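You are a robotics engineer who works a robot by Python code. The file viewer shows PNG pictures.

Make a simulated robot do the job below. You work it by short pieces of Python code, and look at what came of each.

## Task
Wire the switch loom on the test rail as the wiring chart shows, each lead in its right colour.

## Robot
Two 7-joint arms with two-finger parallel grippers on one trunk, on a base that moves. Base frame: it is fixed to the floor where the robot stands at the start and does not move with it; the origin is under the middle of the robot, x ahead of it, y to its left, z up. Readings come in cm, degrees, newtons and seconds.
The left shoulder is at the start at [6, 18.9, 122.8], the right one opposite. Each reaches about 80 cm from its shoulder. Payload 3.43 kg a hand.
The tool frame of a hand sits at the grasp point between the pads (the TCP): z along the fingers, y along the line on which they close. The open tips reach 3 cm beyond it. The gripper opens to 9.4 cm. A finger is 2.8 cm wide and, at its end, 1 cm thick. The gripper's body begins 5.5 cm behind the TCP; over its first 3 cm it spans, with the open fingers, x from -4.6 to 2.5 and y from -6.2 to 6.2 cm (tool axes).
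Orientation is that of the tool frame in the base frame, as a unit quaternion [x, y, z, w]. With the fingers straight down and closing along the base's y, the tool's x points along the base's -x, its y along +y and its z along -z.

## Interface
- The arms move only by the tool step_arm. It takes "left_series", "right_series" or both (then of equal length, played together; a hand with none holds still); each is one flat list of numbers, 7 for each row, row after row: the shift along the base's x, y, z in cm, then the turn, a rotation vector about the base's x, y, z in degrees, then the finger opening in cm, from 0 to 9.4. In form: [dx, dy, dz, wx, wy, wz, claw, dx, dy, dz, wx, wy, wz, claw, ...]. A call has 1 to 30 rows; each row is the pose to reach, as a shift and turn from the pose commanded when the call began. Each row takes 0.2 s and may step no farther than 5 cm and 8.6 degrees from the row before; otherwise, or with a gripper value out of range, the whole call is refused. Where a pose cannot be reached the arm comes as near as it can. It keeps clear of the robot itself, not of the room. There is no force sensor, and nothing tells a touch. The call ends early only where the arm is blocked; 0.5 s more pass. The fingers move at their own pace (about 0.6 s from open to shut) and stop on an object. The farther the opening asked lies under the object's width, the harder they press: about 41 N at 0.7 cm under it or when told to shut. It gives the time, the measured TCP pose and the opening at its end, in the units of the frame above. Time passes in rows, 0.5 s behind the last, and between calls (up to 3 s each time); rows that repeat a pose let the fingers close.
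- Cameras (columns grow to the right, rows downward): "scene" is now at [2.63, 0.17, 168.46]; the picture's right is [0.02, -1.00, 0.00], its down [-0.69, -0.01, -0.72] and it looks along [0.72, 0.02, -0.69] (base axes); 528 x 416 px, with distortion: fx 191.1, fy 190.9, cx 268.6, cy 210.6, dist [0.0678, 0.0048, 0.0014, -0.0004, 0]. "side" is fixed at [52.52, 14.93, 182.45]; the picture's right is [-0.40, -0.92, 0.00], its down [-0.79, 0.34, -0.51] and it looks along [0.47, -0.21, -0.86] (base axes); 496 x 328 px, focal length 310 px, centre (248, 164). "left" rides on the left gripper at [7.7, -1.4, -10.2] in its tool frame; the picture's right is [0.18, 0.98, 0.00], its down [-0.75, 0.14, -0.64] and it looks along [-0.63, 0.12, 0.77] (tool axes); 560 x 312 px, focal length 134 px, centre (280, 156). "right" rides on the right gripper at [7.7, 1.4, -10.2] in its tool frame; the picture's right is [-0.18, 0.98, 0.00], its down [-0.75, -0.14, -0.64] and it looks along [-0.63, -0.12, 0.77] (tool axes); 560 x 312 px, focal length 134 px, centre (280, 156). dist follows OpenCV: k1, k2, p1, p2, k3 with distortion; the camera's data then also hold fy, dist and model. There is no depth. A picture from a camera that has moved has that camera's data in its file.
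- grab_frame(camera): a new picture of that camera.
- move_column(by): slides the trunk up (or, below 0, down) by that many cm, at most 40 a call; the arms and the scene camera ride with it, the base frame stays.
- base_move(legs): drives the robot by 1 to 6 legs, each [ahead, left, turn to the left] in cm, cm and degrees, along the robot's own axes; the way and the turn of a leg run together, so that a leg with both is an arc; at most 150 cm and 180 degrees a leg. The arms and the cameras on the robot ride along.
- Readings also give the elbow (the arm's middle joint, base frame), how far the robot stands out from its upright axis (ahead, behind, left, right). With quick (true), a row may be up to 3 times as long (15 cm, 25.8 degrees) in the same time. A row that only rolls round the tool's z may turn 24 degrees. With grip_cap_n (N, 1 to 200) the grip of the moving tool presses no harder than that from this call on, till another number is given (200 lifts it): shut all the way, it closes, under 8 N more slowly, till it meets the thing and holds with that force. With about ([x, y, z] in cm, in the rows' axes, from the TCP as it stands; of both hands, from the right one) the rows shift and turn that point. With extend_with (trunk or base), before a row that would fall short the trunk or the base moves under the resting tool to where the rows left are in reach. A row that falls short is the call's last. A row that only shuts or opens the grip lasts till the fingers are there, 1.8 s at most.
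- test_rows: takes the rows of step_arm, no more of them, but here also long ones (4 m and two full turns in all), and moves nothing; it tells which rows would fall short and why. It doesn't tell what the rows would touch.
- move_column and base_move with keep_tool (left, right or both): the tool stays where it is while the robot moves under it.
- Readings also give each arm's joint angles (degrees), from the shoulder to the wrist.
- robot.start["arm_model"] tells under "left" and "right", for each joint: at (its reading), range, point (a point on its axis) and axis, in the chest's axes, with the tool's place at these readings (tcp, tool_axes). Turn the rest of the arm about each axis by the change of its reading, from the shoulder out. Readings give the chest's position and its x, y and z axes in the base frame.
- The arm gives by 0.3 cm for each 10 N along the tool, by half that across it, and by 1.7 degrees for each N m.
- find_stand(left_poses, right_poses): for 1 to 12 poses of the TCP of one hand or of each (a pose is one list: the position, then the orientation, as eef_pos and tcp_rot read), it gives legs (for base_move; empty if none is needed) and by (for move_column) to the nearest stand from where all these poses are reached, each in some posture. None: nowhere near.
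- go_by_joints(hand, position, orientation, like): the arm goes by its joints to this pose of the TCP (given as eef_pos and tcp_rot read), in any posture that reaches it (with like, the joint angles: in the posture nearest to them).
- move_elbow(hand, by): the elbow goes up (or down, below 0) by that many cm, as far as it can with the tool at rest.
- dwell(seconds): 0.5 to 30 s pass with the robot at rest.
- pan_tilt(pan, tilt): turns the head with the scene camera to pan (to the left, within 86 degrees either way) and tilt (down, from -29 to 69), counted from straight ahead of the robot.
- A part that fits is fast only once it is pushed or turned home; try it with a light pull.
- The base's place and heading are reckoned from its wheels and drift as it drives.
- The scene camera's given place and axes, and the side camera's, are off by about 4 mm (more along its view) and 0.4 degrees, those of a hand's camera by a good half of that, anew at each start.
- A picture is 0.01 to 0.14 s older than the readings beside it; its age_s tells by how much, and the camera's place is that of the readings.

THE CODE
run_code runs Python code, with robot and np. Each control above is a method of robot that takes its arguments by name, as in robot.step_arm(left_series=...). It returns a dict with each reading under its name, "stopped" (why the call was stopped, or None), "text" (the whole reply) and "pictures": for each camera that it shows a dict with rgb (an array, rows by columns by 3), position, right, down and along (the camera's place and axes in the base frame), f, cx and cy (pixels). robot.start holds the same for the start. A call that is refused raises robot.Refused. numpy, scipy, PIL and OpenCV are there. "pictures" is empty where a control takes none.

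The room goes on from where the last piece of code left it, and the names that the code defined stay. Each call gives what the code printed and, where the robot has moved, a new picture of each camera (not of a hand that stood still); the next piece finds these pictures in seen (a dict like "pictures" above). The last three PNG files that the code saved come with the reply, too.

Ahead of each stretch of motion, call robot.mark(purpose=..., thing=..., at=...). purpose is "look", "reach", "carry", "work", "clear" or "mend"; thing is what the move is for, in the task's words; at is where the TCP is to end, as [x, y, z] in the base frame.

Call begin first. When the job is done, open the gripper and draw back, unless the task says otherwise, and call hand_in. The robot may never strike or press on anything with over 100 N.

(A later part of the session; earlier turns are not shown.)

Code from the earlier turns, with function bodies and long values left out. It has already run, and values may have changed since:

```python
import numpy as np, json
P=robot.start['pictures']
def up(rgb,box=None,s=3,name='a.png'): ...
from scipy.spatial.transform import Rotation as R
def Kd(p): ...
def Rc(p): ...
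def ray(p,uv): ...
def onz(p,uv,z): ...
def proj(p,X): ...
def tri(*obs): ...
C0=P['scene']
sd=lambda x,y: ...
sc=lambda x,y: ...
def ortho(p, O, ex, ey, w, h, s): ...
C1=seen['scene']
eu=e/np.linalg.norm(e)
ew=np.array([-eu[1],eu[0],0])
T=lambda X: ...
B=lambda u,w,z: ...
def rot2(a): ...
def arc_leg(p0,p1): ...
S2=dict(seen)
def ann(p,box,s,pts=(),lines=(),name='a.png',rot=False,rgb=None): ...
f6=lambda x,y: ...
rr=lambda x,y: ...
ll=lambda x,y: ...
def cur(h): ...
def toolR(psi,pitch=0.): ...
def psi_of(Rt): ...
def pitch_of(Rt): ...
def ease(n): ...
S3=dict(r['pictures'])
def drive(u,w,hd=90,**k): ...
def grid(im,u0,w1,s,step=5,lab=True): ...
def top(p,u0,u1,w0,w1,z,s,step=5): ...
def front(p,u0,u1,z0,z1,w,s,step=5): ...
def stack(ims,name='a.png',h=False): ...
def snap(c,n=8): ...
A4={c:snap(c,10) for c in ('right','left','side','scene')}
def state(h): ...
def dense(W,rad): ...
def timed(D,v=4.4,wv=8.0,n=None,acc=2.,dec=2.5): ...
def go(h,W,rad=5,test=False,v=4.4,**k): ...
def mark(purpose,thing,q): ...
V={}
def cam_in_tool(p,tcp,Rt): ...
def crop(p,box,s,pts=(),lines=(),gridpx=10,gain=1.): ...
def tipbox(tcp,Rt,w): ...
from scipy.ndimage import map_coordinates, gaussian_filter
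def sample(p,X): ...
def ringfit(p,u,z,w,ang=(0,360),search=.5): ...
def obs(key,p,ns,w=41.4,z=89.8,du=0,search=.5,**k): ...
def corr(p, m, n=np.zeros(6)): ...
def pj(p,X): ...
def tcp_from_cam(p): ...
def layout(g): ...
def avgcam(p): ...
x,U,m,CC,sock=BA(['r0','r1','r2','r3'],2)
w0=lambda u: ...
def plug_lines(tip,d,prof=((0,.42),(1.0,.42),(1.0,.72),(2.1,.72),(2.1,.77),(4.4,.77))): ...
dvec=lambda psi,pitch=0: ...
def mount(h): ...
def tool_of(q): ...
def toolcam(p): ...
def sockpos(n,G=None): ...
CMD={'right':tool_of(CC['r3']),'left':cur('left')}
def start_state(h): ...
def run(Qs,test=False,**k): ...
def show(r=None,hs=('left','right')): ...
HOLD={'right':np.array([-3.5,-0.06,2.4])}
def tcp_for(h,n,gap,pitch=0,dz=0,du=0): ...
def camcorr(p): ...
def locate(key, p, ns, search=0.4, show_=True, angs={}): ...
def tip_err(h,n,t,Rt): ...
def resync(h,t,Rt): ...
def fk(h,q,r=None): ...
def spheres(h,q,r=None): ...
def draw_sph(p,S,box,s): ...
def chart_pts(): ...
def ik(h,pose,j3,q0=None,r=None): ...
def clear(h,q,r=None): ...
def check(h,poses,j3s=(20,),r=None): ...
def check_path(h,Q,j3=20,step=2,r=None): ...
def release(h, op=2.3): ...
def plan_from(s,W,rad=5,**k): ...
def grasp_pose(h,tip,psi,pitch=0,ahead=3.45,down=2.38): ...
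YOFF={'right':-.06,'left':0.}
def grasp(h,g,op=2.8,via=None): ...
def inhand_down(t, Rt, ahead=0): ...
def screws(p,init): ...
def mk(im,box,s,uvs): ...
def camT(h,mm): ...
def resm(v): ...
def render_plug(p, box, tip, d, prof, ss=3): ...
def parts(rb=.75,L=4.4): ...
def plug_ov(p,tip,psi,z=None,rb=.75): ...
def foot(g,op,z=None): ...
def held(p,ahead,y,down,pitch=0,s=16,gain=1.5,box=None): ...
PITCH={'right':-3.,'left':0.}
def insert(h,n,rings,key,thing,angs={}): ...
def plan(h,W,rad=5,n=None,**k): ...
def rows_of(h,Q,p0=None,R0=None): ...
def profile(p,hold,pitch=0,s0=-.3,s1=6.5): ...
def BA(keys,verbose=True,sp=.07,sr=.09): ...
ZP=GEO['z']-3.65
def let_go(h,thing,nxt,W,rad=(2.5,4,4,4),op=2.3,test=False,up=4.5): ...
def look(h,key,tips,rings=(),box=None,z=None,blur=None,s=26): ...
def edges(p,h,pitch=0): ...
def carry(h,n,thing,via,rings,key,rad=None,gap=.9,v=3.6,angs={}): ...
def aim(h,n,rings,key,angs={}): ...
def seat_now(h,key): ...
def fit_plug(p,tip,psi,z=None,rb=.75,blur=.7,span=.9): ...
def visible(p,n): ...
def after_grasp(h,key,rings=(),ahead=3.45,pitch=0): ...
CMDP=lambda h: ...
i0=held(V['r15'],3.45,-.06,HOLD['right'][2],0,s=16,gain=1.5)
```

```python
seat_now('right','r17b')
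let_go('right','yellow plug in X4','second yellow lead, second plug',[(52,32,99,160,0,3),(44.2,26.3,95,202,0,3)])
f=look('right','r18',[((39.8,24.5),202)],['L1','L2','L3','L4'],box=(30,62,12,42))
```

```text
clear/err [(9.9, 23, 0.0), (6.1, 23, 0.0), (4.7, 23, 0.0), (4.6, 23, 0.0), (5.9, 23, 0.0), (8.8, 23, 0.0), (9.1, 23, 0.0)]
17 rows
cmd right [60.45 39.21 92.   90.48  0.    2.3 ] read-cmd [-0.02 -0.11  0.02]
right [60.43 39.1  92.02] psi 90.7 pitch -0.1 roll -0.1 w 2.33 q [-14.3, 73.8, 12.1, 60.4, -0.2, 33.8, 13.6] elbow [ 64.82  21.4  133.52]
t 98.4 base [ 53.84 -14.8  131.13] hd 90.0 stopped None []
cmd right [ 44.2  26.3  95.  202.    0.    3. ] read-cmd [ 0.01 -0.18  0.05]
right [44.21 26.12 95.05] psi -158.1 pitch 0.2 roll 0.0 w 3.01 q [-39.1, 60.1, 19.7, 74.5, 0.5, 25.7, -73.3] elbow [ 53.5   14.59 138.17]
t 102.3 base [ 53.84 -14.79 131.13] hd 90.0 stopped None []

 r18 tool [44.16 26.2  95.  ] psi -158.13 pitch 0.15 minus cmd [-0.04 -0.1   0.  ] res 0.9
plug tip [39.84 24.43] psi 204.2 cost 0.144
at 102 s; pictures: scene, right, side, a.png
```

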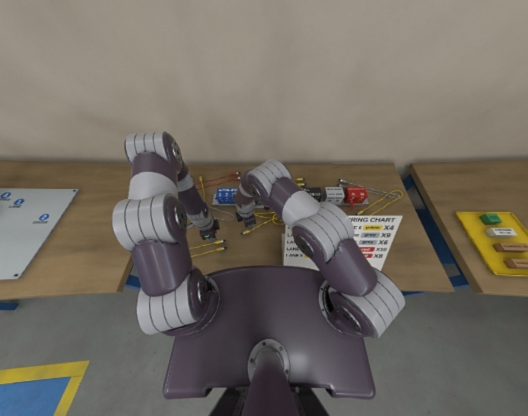

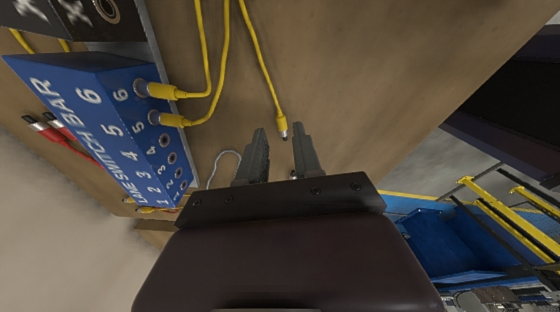

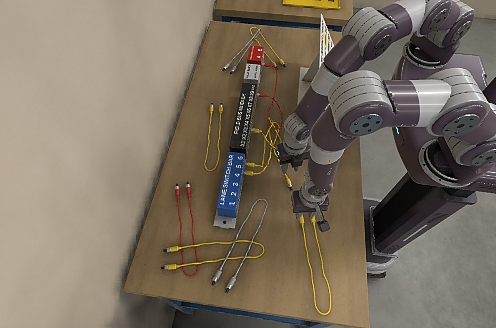

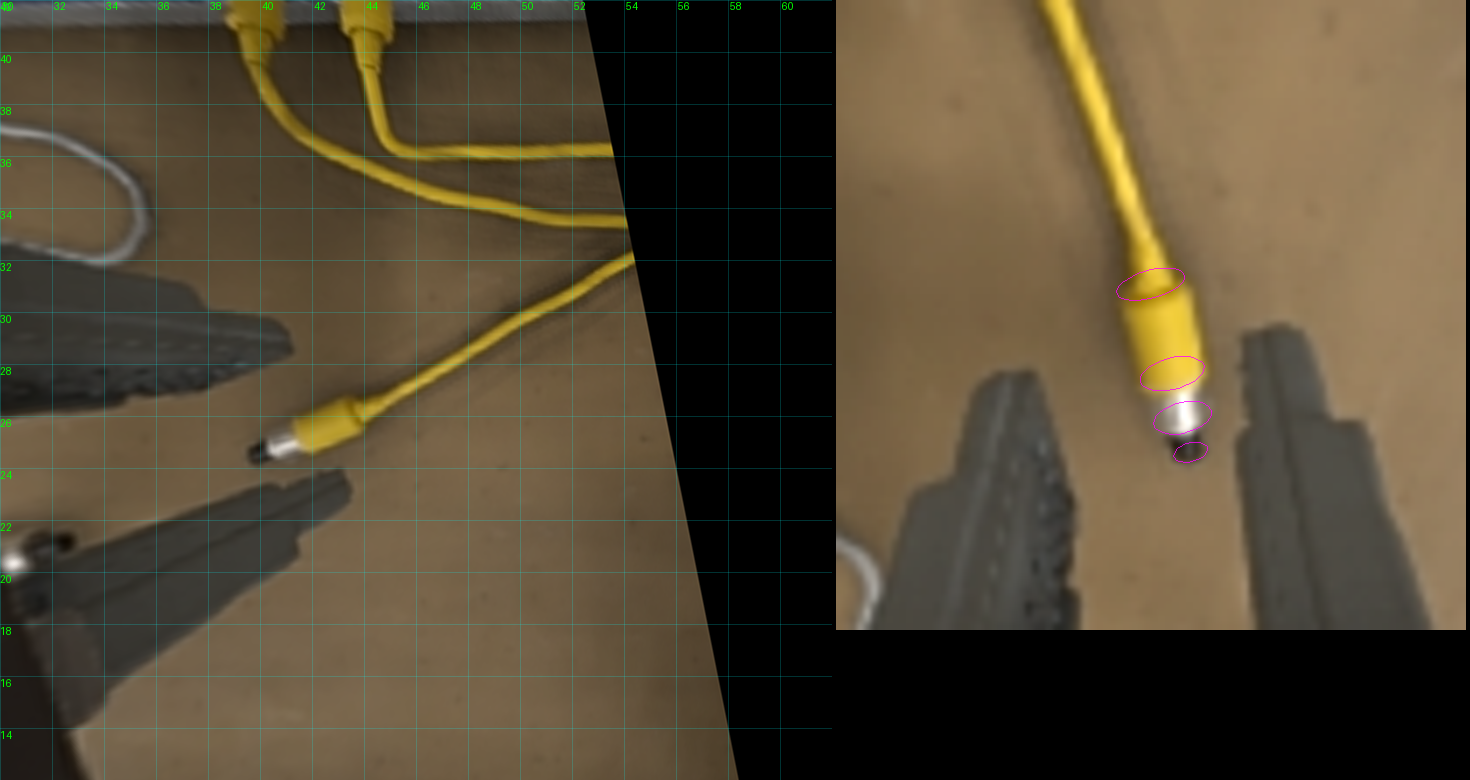

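```python
def carry(h,n,thing,via,rings,key,rad=None,gap=.8,v=3.6,angs={}):
    q=tcp_for(h,n,gap,PITCH[h]);W=list(via)+[q-[0,.7,-2.2,0,0],q]
    Q=plan(h,W,rad or [3]*len(via)+[1.2],v=v,wv=8.3);print(len(Q),'rows');check_path(h,Q,15,3)
    tt=run({h:Q},test=True)
    if 'every row' not in tt['text']: return None
    mark('carry',thing,q);r=run({h:Q})
    if r['stopped']: return None
    return aim(h,n,rings,key,angs)
g=grasp_pose('right',f[0][0],202.5,0,3.45,2.33);print(g)
mark('reach','second yellow lead, second plug',g)
r=grasp('right',g,2.8)
t,Rt=after_grasp('right','r19',['L1','L2','L3','L4'])
if 1.2<r['right_gripper_width']<1.5:
    carry('right','X7','second yellow lead to X7',[(43.5,26,94,198),(56,33.5,99.5,140),(68,36,97.5,95)],['X1','X2','X3','X5','X9','GAUGE','MARK'],'r20',rad=[3,5,3,1.2])
```

```text
[ 43.05  25.7   88.14 202.5    0.  ]
7 rows
cmd right [ 43.05  25.7   88.14 202.5    0.     0.  ] read-cmd [0.06 0.05 0.1 ]
right [43.11 25.74 88.24] psi -157.6 pitch 0.2 roll 0.1 w 1.34 q [-40.5, 72.7, 18.6, 64.5, 0.5, 24.2, -72.5] elbow [ 52.96  14.7  132.2 ]
t 104.2 base [ 53.84 -14.79 131.13] hd 90.0 stopped None []
   L1 [0.08 0.09] 0.29;   L2 [0.05 0.09] 0.23;   L3 [0.02 0.1 ] 0.31;   L4 [-0.    0.07] 0.18;
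 r19 tool [43.16 25.68 88.27] psi -157.55 pitch 0.12 minus cmd [ 0.11 -0.02  0.13] res 0.7
down 2.4626030819368316
edges: nut/body 2.09 rear 5.32
18 rows
clear/err [(11.2, 3, 0.0), (6.9, 23, 0.0), (4.2, 23, 0.0), (3.6, 23, 0.0), (3.9, 23, 0.0), (7.1, 23, 0.0), (8.5, 23, 0.0)]
TEST every row is in reach
cmd right [69.47 37.62 91.93 90.48  0.    0.  ] read-cmd [0.26 0.02 0.01]
right [69.73 37.64 91.94] psi 90.2 pitch 0.1 roll 0.2 w 1.34 q [-3.6, 67.0, 19.0, 66.4, 0.5, 27.3, 2.8] elbow [ 70.85  21.91 134.81]
t 108.3 base [ 53.84 -14.79 131.18] hd 90.0 stopped None []
   X1 [-0.08 -0.1 ] 0.43;   X2 [-0.07 -0.1 ] 0.38;   X3 [-0.05 -0.1 ] 0.37;   X5 [-0.02 -0.09] 0.39;   X9 [ 0.01 -0.05] 0.57;   GAUGE [-0.01 -0.04] 0.30;   MARK [-0.01 -0.04] 0.31;
 r20 tool [69.59 37.66 92.02] psi 90.25 pitch 0.06 minus cmd [0.12 0.04 0.09] res 0.5
tip-socket [ 0.13 -0.76  0.1 ]
edges: nut/body 2.19 rear 4.62
at 108 s; pictures: scene, right, side, a.png
```

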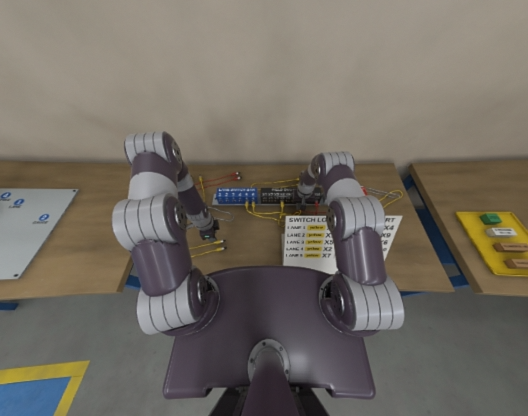

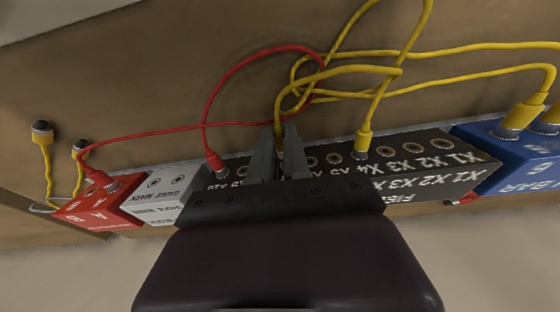

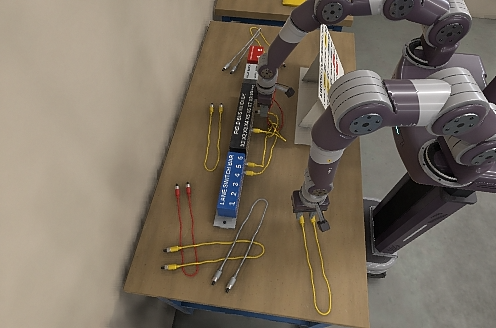

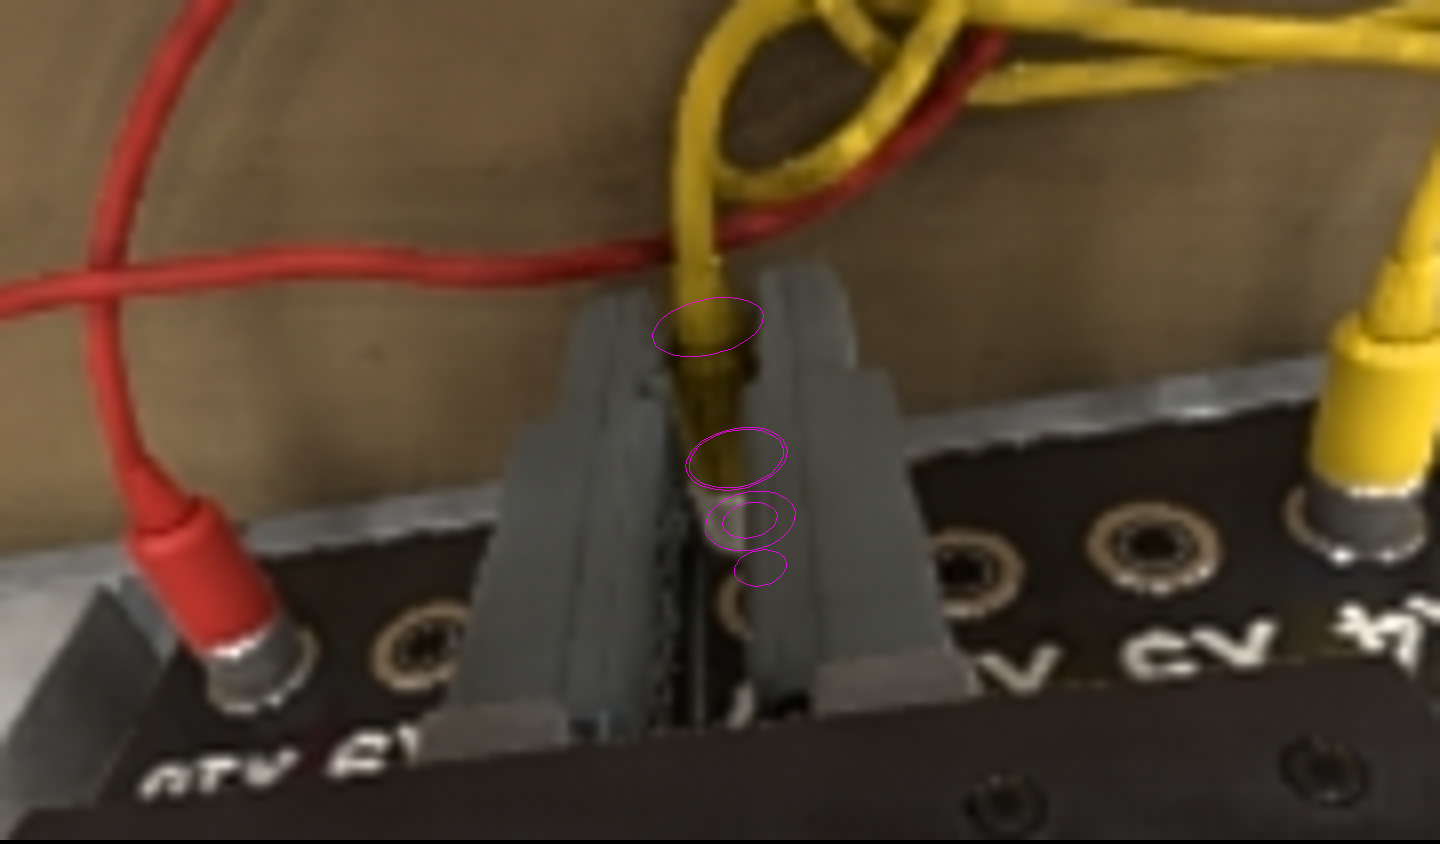

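```python
HOLD['right'][0]=-3.55;HOLD['right'][2]=2.49
insert('right','X7',['X1','X2','X3','X5','X9','GAUGE','MARK'],'r21','yellow plug into X7')
f=look('left','l10',[((32.5,21.3),12),((33.3,17.4),12)],['L1','L2'],box=(14,46,10,42))
stack([top(CC['l10'],10,40,26,62,85.4,26,50),top(A4['right'],2,40,26,68,85.4,22,50)],'b.png',h=True)
```

```text
cmd right [69.46 39.17 91.95 90.48 -0.    0.  ] read-cmd [ 0.05 -0.42  0.08]
right [69.51 38.75 92.03] psi 90.0 pitch -0.3 roll 0.0 w 1.33 q [-3.7, 70.0, 16.8, 62.5, 0.1, 31.0, 3.4] elbow [ 70.69  21.87 133.95]
t 109.6 base [ 53.85 -14.8  131.13] hd 90.0 stopped None []

 r21a tool [69.46 38.78 92.03] psi 90.07 pitch -0.24 minus cmd [ 0.   -0.39  0.07] res 0.3
tip-socket [0.02 0.45 0.06]
cmd right [69.46 39.12 91.95 90.48 -0.    0.  ] read-cmd [0.11 0.15 0.08]
right [69.56 39.28 92.03] psi 90.0 pitch 0.3 roll -0.3 w 1.33 q [-3.9, 69.8, 16.9, 62.6, -0.6, 30.2, 4.4] elbow [ 70.36  22.02 133.97]
t 111.3 base [ 53.84 -14.77 131.21] hd 90.0 stopped None []

 r21b tool [69.42 39.28 91.99] psi 89.98 pitch 0.40 minus cmd [-0.03  0.16  0.03] res 0.5
tip-socket after pull [0.   0.97 0.06]

 l10 tool [28.56 20.45 94.98] psi 12.05 pitch 0.27 minus cmd [ 0.16  0.05 -0.02] res 0.2
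plug tip [32.31 20.99] psi 12.2 cost 0.139
plug tip [33.23 17.52] psi 14.3 cost 0.190
at 111 s; pictures: scene, right, side, a.png, b.png
```

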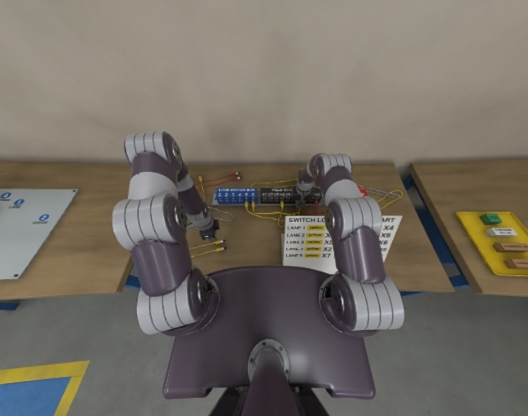

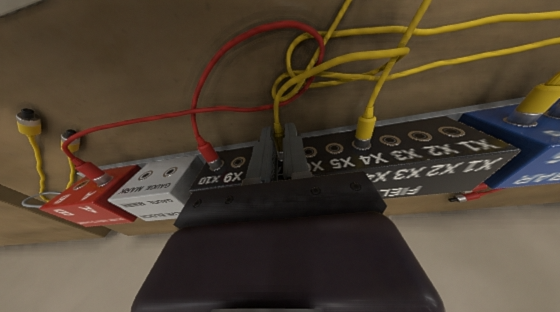

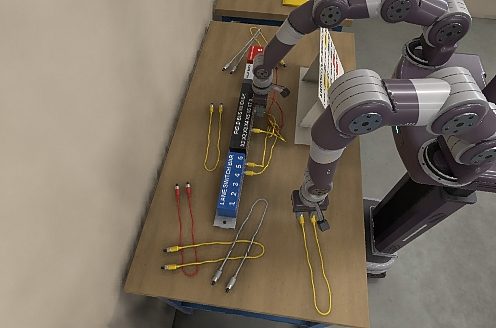

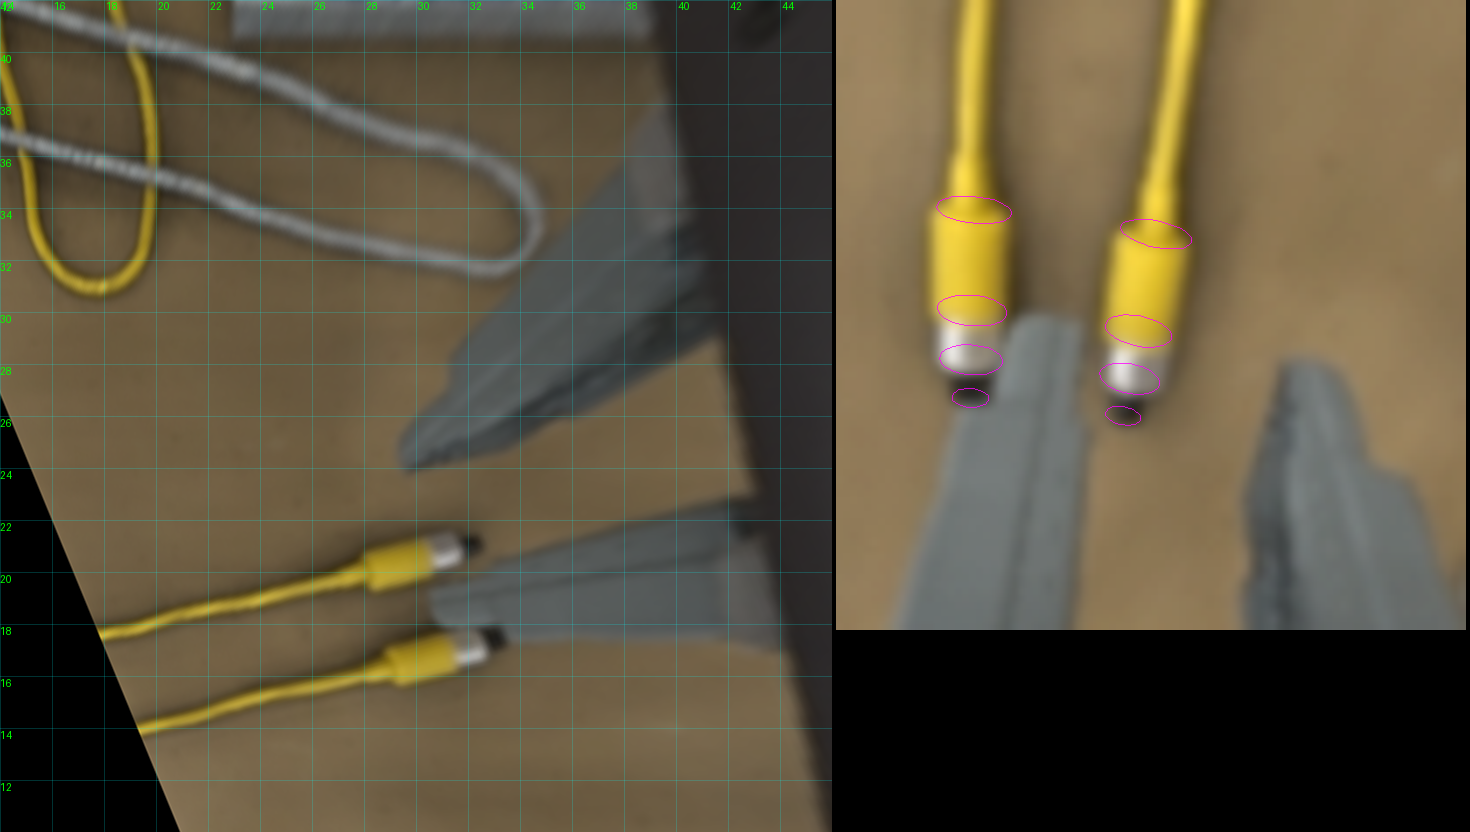

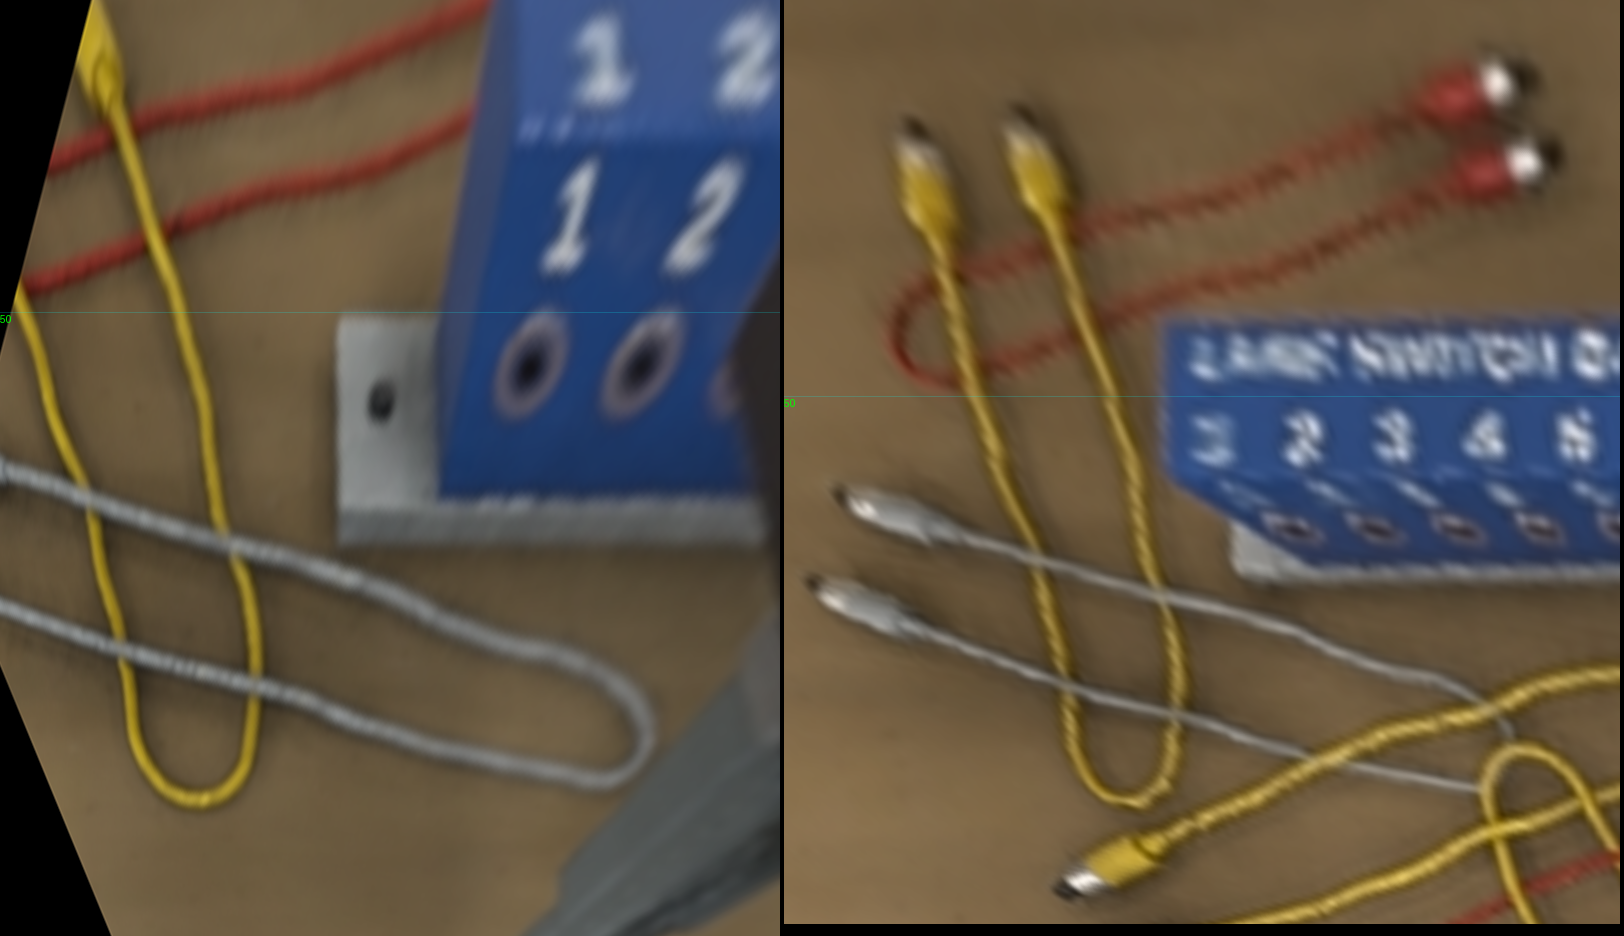

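```python
_h=HOLD['right'].copy();HOLD['right']=np.array([-3.5,-.06,2.4])
t,Rt=locate('r9',V['r9'],['X3','X4','X5','X6','X7','X8','GAUGE','MARK','A'],show_=False);print(tip_err('right','X10',t,Rt));edges(V['r9'],'right');HOLD['right']=_h
def seat_profile(c,n):
    # place of the nut/body edge and the body's rear edge of a seated plug, in cm before the face
    X0=sockpos(n);d=dvec(90.48);v=c['position']-X0;v-=d*(v@d);v/=np.linalg.norm(v);sd_=np.cross(d,v)
    ss=np.arange(.3,4.6,.04);X=np.array([[X0-d*s+.75*(np.cos(t)*v+np.sin(t)*sd_) for t in(-.3,0,.3)] for s in ss]);S=sample(c,X).mean(1)
    sat=(S.max(1)-S.min(1))/(S.max(1)+5);ye=S[:,0]-S[:,2];g=np.gradient(gaussian_filter(ye,2.));i=(ss>.6)&(ss<2.2);return round(float(ss[np.argmax(np.where(i,g,-9))]),2)
for k,ns in (('r20',['X10','X4','L6','A']),('r16',['X10','L6','L5']),('r12',['X10']),('r18',['L6','L5']),('r19',['L6','L5'])):
    print(k,{n:seat_profile(CC[k],n) for n in ns})
```

```text
r9 tool [78.49 39.45 91.87] psi 90.54 pitch 0.54 minus cmd [ 9.04  0.32 -0.09] res 0.6
[0.02 1.02 0.04]
edges: nut/body 2.26 rear 4.23
r20 {'X10': 1.22, 'X4': 1.22, 'L6': 1.18, 'A': 1.22}
r16 {'X10': 1.22, 'L6': 1.22, 'L5': 1.1}
r12 {'X10': 1.22}
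r18 {'L6': 1.22, 'L5': 1.14}
r19 {'L6': 1.22, 'L5': 1.14}
at 111 s; pictures: none, as the robot has not moved
```

```python
ch=lambda p,zc:None
def chest_grid(zc,dz,base=(53.84,-14.79)):
    L=[]
    for xx in (10,13,16): L.append([B(base[0]+y,base[1]+xx,zc+dz) for y in np.linspace(-12,12,9)])
    return L
stack([crop(CC['r18'],(380,0,560,230),4,gain=2.5,gridpx=20),crop(CC['l6'],(380,0,560,230),4,gain=2.5,gridpx=20)],'a.png',h=True)
c0=camcorr(dict(P['right'],cam='right',tcp=np.array(robot.start['right_eef_pos']),Rt=R.from_quat(robot.start['right_tcp_rot']).as_matrix()))
def onu(p,uv,u):
    o_,v=ray(p,uv);return T(o_+v*(u-T(o_)[0])/(v@eu))
f3=lambda x,y:(200+x/3-.5,y/3-.5)
for n,a in [('leg foot',f3(248,208)),('beam at front leg',f3(277,252)),('shelf front',f3(338,303)),('shelf front2',f3(322,345)),('rear',f3(525,365))]:
    print(n,[onu(c0,a,u_) for u_ in (3,6)],T(onz(c0,a,0)),T(onz(c0,a,20)))
print(tri((c0,f3(338,303)),(C0,(848/3,200+222/3))))
stack([crop(S3['left'],(0,0,560,160),2.6,gridpx=20),crop(S3['scene'],(100,230,420,330),4.5,gridpx=20)],'b.png')
```

```text
leg foot [array([ 3.  ,  5.18, -3.88]), array([  6.  ,   6.66, -30.97])] [2.57 4.96 0.  ] [ 0.35  3.87 20.  ]
beam at front leg [array([ 3.  , 10.11, 33.34]), array([ 6.  , 12.77, 15.14])] [ 8.49 14.99  0.  ] [ 5.2  12.06 20.  ]
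shelf front [array([ 3.  , 18.41, 50.56]), array([ 6.  , 23.06, 36.46])] [13.76 35.06 -0.  ] [ 9.5  28.48 20.  ]
shelf front2 [array([ 3.  , 12.47, 70.35]), array([ 6.  , 15.7 , 60.97])] [25.51 36.66  0.  ] [19.11 29.79 20.  ]
rear [array([ 3.  , 62.06, 37.43]), array([ 6.  , 77.12, 20.2 ])] [ 9.52 94.77  0.  ] [ 6.04 77.29 20.  ]
(array([47.02, -7.21, 80.88]), [2.71, 2.71])
Traceback (most recent call last):
  File "code68", line 15, in <module>
    stack([crop(S3['left'],(0,0,560,160),2.6,gridpx=20),crop(S3['scene'],(100,230,420,330),4.5,gridpx=20)],'b.png')
                ~~^^^^^^^^
KeyError: 'left'
at 111 s; pictures: a.png
```

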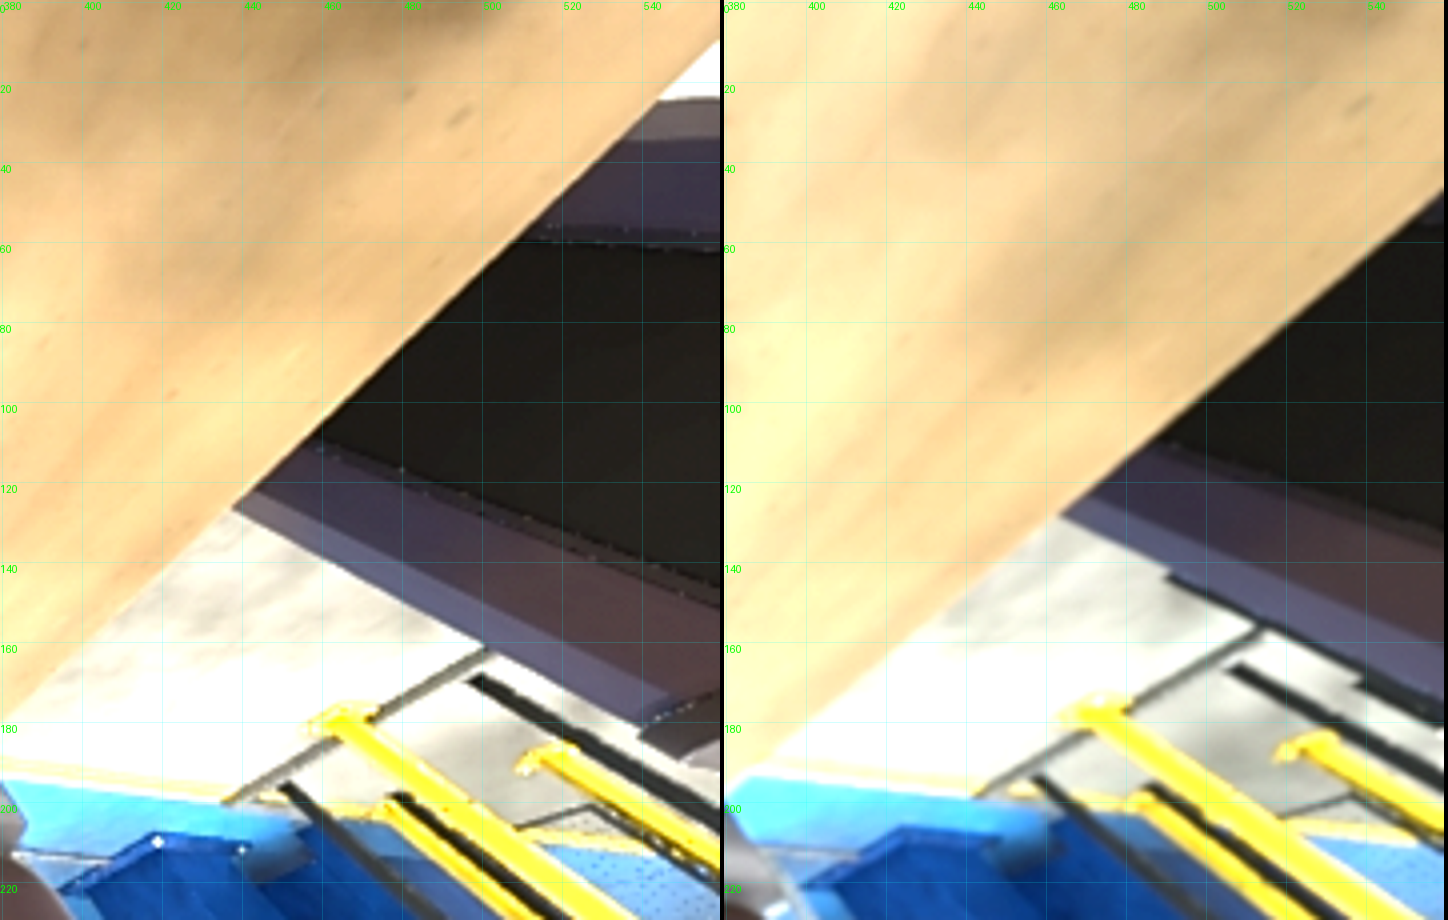

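```python
def wz_ray(p,uv):
    o_,v=ray(p,uv);o_=T(o_);return o_[1],o_[2],(v@ew)/-v[2]
for n,p,uv in [('right',c0,f3(338,303)),('right',c0,f3(322,345)),('scene',C0,(848/3,200+222/3)),('scene',C0,(825/3,200+262/3)),('left',P['left'],(60+445/2.4,255/2.4)),('left',P['left'],(60+433/2.4,272/2.4))]:
    w_,z_,sl=wz_ray(p,uv);print(n,[round(w_+sl*(z_-z),1) for z in (40,30,20,10)])
sdn=A4['side']
L=[]
for dz,col in((-10,0),(-15,1),(-20,2)):
    L.append([B(53.84+y,-14.79+15.5-y*y/55,130.7+dz) for y in np.linspace(-16,16,17)])
sd2=S2['side'];L2=[[B(80.72+y,-40.76+15.5-y*y/55,122.77+dz) for y in np.linspace(-16,16,17)] for dz in(-10,-15,-20)]
stack([crop(sd2,(420,0,496,150),6,lines=L2,gain=2,gridpx=0),crop(sdn,(350,40,496,220),5,lines=L,gain=2,gridpx=0)],h=True)
c15=CC['r15'];L3=[[B(53.84+y,-14.79+15.5-y*y/55,131.16+dz) for y in np.linspace(-16,16,17)] for dz in(-20,)]
stack([crop(c15,(330,130,560,312),5,gain=2.5,gridpx=20),crop(C1,(140,290,420,416),4,gain=1.5,gridpx=20)],'b.png')
```

```text
right [np.float64(21.9), np.float64(25.2), np.float64(28.5), np.float64(31.8)]
right [np.float64(22.9), np.float64(26.3), np.float64(29.8), np.float64(33.2)]
scene [np.float64(22.8), np.float64(25.0), np.float64(27.3), np.float64(29.5)]
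scene [np.float64(22.4), np.float64(24.6), np.float64(26.8), np.float64(29.0)]
left [np.float64(25.4), np.float64(25.9), np.float64(26.3), np.float64(26.8)]
left [np.float64(25.5), np.float64(26.0), np.float64(26.5), np.float64(27.0)]
at 111 s; pictures: a.png, b.png
```

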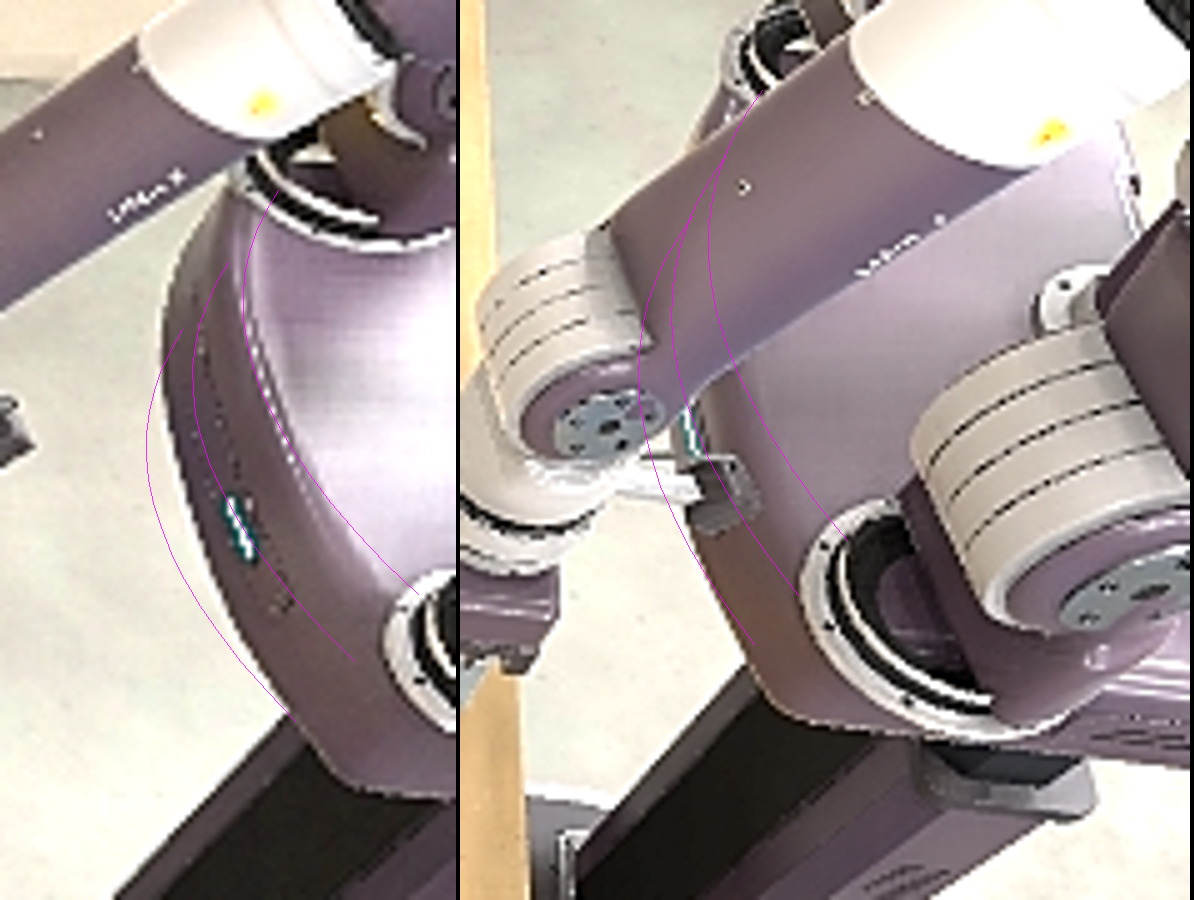

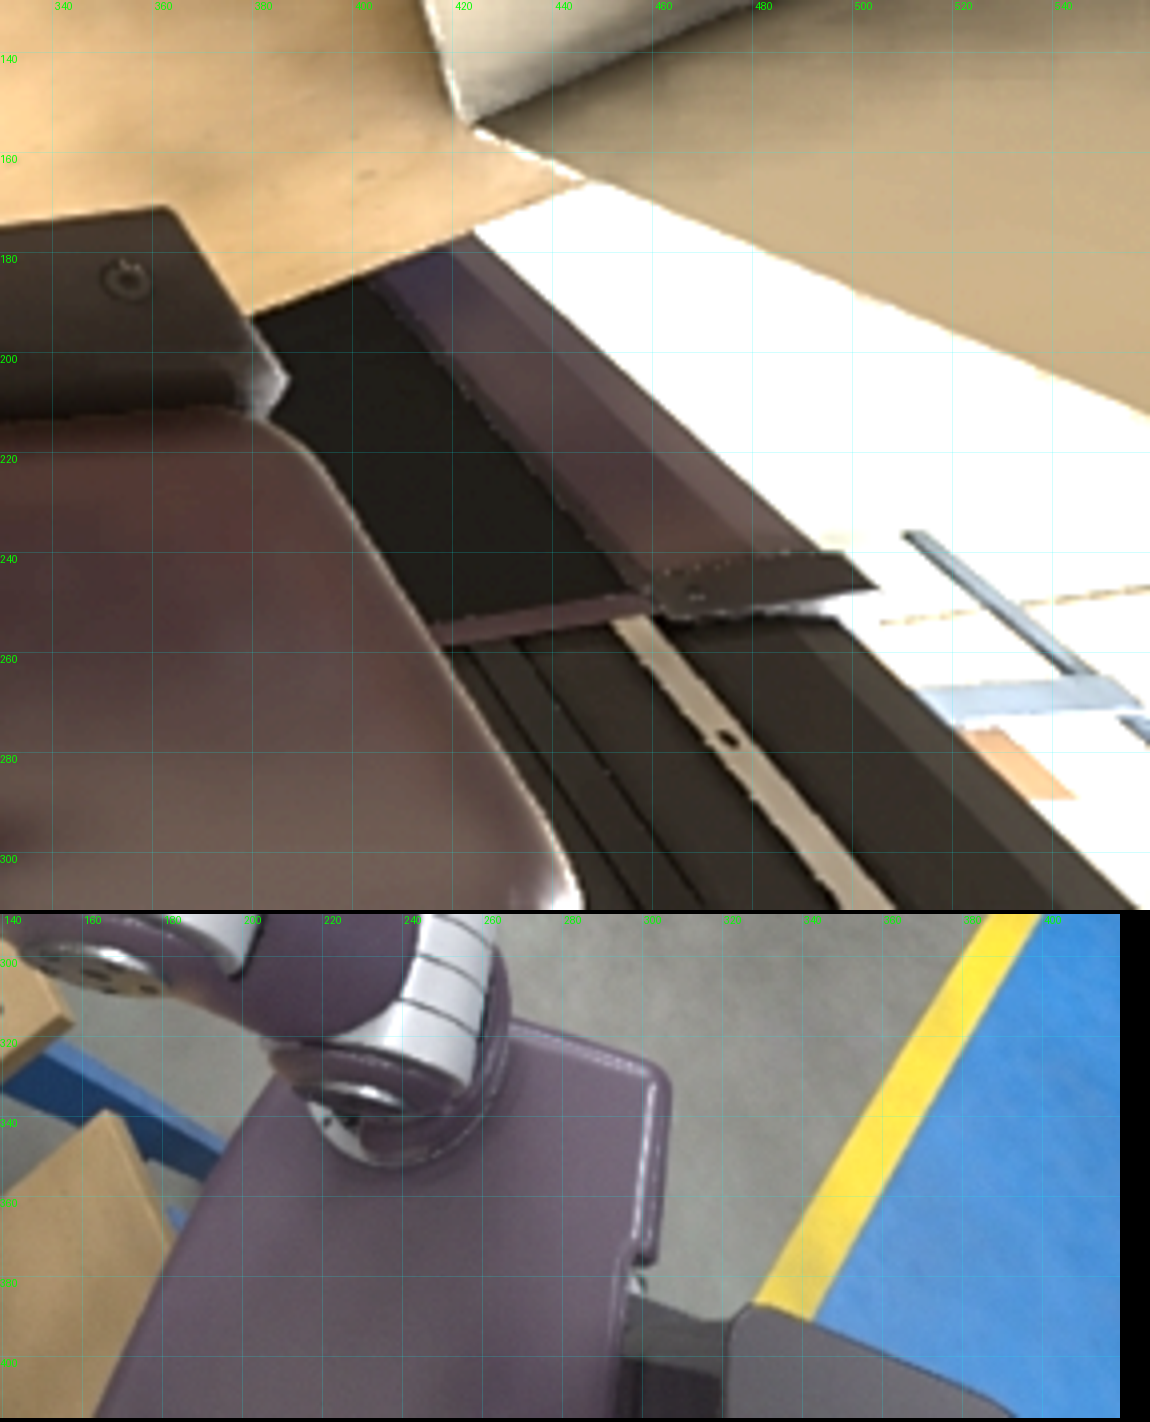

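```python
seat_now('right','r21b')
let_go('right','yellow plug in X7','far grey lead',[(90,37.5,101.5,125,0,3)],rad=(4,),up=7)
g=grasp_pose('left',f[0][0],12.2,0,3.4,2.35);print(g)
mark('reach','third yellow lead, first plug',g)
r=grasp('left',g,2.8)
t,Rt=after_grasp('left','l11',['L1','L2','L3'],3.4)
held(V['l11'],3.4,.03,HOLD['left'][2],0,s=12,gain=1.5).save('b.png')
if 1.2<r['left_gripper_width']<1.5:
    carry('left','L4','third yellow lead to LANE 4',[(29.5,20.8,93,16),(35,31,96.5,70)],['L1','L2','X1','X2','X3','X5','X6'],'l12',rad=[3,4,1.2])
```

```text
clear/err [(9.9, 23, 0.0), (6.6, 23, 0.0), (6.5, 23, 0.0), (6.5, 23, 0.0)]
8 rows
cmd right [69.42 39.28 91.99 90.48  0.    2.3 ] read-cmd [-0.28 -0.04 -0.04]
right [69.15 39.24 91.95] psi 90.4 pitch 0.2 roll 0.0 w 2.32 q [-4.0, 70.2, 16.7, 62.1, 0.0, 30.7, 3.5] elbow [ 70.46  22.07 133.99]
t 112.0 base [ 53.83 -14.79 131.17] hd 90.0 stopped None []
cmd right [ 90.   37.5 101.5 125.    0.    3. ] read-cmd [-0.05  0.01 -0.09]
right [ 89.95  37.51 101.41] psi 124.9 pitch 0.2 roll 0.1 w 2.95 q [20.7, 57.2, 15.8, 68.3, 0.3, 38.5, -55.9] elbow [ 82.97  18.7  141.13]
t 114.7 base [ 53.84 -14.79 131.34] hd 90.0 stopped None []
[28.99 20.24 88.16 12.2   0.  ]
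7 rows
cmd left [28.99 20.24 88.16 12.2   0.    0.  ] read-cmd [-0.21  0.02 -0.  ]
left [28.78 20.26 88.16] psi 12.3 pitch 0.2 roll -0.3 w 1.35 q [12.1, 60.4, 27.9, 99.6, -2.1, -7.8, -87.5] elbow [ 28.3   20.4  136.24]
t 117.6 base [ 53.84 -14.79 131.34] hd 90.0 stopped None []
   L1 [-0.07 -0.02] 0.17;   L2 [-0.07 -0.04] 0.16;   L3 [ 0.45 -0.2 ] 0.84;
 l11 tool [28.85 20.28 88.15] psi 12.37 pitch 0.18 minus cmd [-0.14  0.04 -0.02] res 0.4
down 2.343984256240779
edges: nut/body 2.23 rear 4.10
13 rows
clear/err [(25.1, 9, 0.0), (23.9, 10, 0.0), (21.4, 17, 0.0), (20.8, 17, 0.0), (20.1, 23, 0.0), (20.1, 23, 0.0)]
TEST every row is in reach
cmd left [38.77 37.42 91.81 90.48  0.    0.  ] read-cmd [-0.21  0.07  0.1 ]
left [38.56 37.49 91.91] psi 90.4 pitch 0.1 roll 0.1 w 1.34 q [-4.5, 70.8, 10.9, 72.6, -0.1, 25.5, 5.1] elbow [ 37.15  22.64 135.12]
t 120.5 base [ 53.84 -14.79 131.26] hd 90.0 stopped None []
   L1 [-0.07  0.08] 0.30;   L2 [-0.04  0.03] 0.38;   X1 [-0.11 -0.06] 0.43;   X2 [-0.11 -0.07] 0.49;   X3 [-0.1  -0.08] 0.52;   X5 [-0.1  -0.07] 0.85;   X6 [-0.08 -0.09] 0.63;
 l12 tool [38.63 37.45 91.89] psi 90.47 pitch 0.13 minus cmd [-0.14  0.03  0.08] res 1.4
tip-socket [-0.14 -0.76  0.09]
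edges: nut/body 2.30 rear 4.10
at 121 s; pictures: scene, right, left, side, b.png, a.png
```

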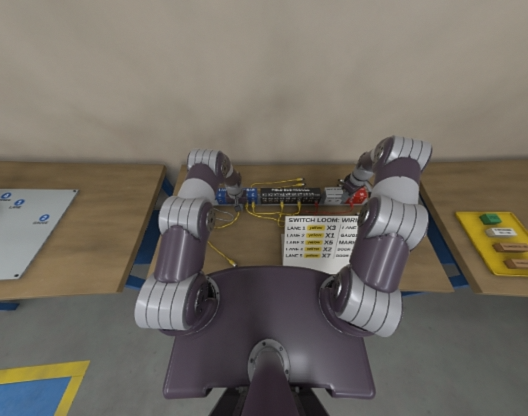

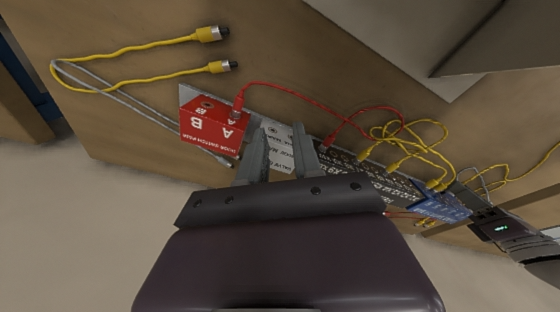

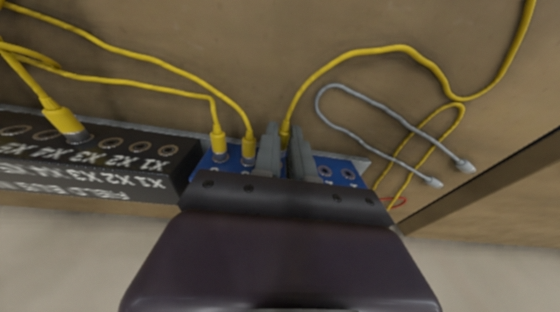

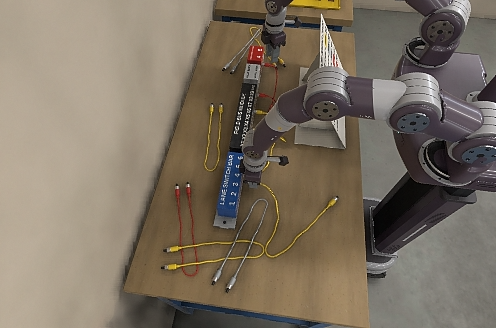

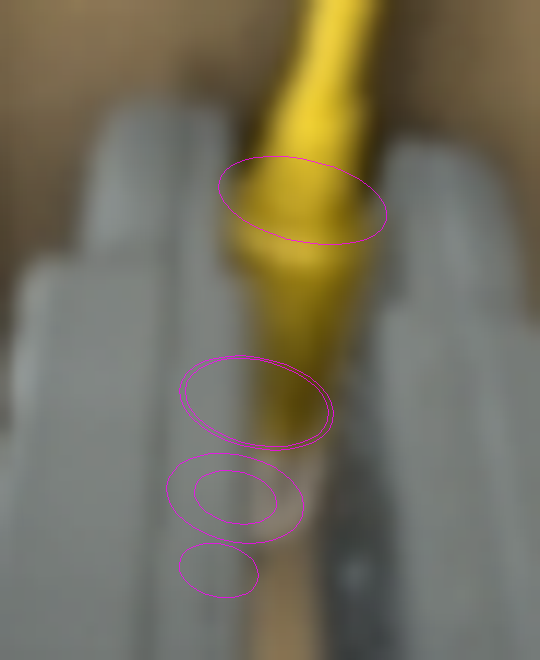

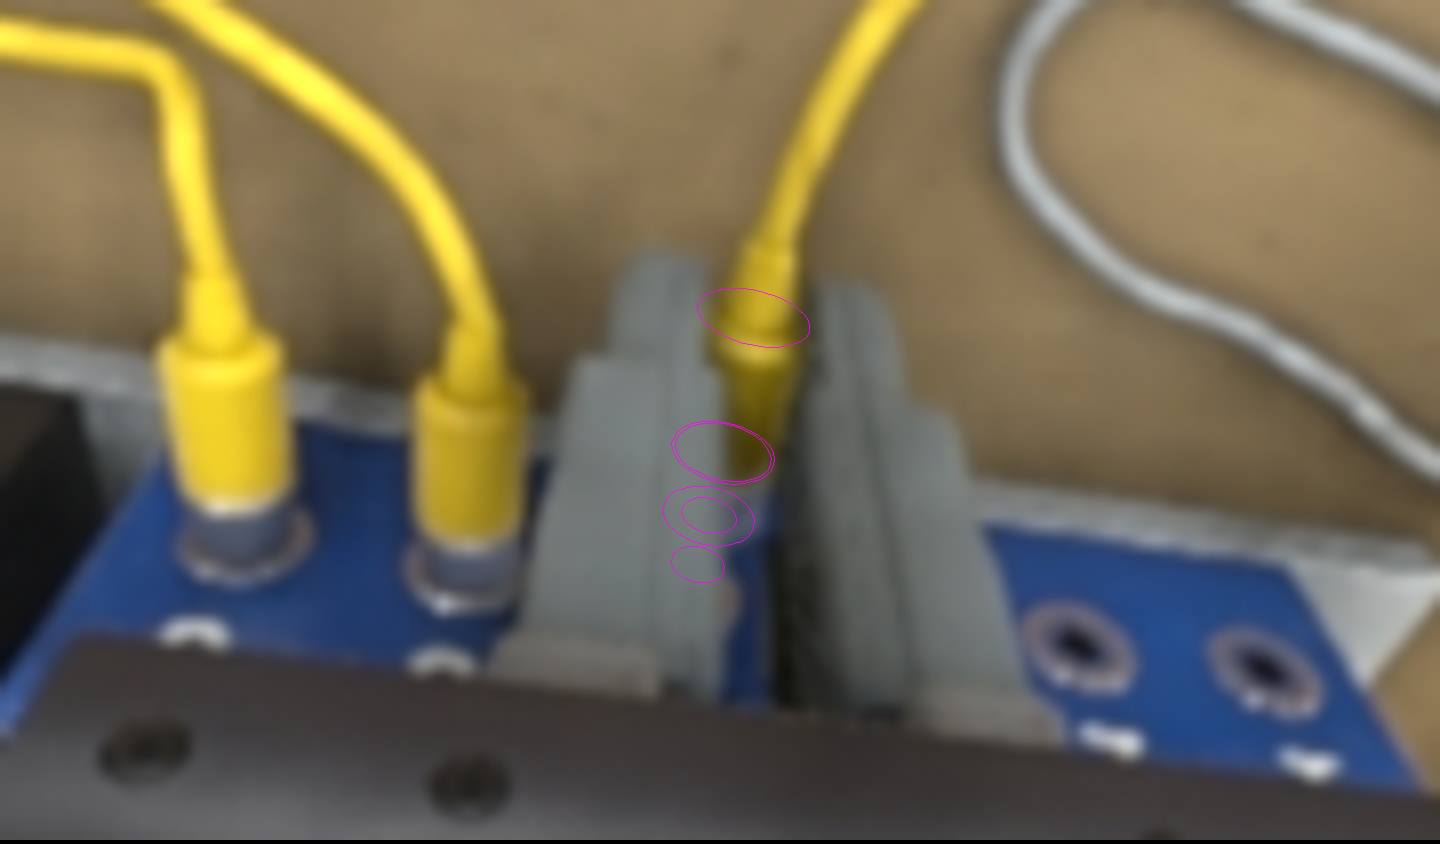

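```python
HOLD['left']=np.array([-3.52,.03,2.40])
insert('left','L4',['L1','L2','X1','X2','X3'],'l13','yellow plug into LANE 4')
sd5=snap('side');stack([top(sd5,0,65,0,45,ZP,16),top(seen['scene'],0,65,0,45,ZP,10)])
```

```text
cmd left [38.76 38.95 91.86 90.48 -0.    0.  ] read-cmd [-0.02 -0.37 -0.03]
left [38.73 38.58 91.83] psi 90.2 pitch -0.1 roll 0.1 w 1.34 q [-4.6, 73.2, 9.3, 69.0, -0.1, 28.6, 5.0] elbow [ 37.12  22.33 134.74]
t 122.2 base [ 53.84 -14.8  131.34] hd 90.0 stopped None []

 l13a tool [38.73 38.58 91.87] psi 90.26 pitch -0.07 minus cmd [-0.03 -0.37  0.  ] res 1.3
tip-socket [-0.02  0.48 -0.  ]
cmd left [38.76 38.9  91.86 90.48 -0.    0.  ] read-cmd [-0.05  0.26  0.07]
left [38.71 39.15 91.93] psi 90.2 pitch 0.5 roll 0.1 w 1.34 q [-4.6, 73.2, 9.3, 68.7, -0.2, 28.2, 5.1] elbow [ 37.23  22.63 134.67]
t 123.6 base [ 53.84 -14.77 131.24] hd 90.0 stopped None []

 l13b tool [38.74 39.17 91.84] psi 90.34 pitch 0.48 minus cmd [-0.01  0.28 -0.02] res 1.1
tip-socket after pull [-0.01  1.1   0.01]
at 124 s; pictures: scene, left, side, a.png
```

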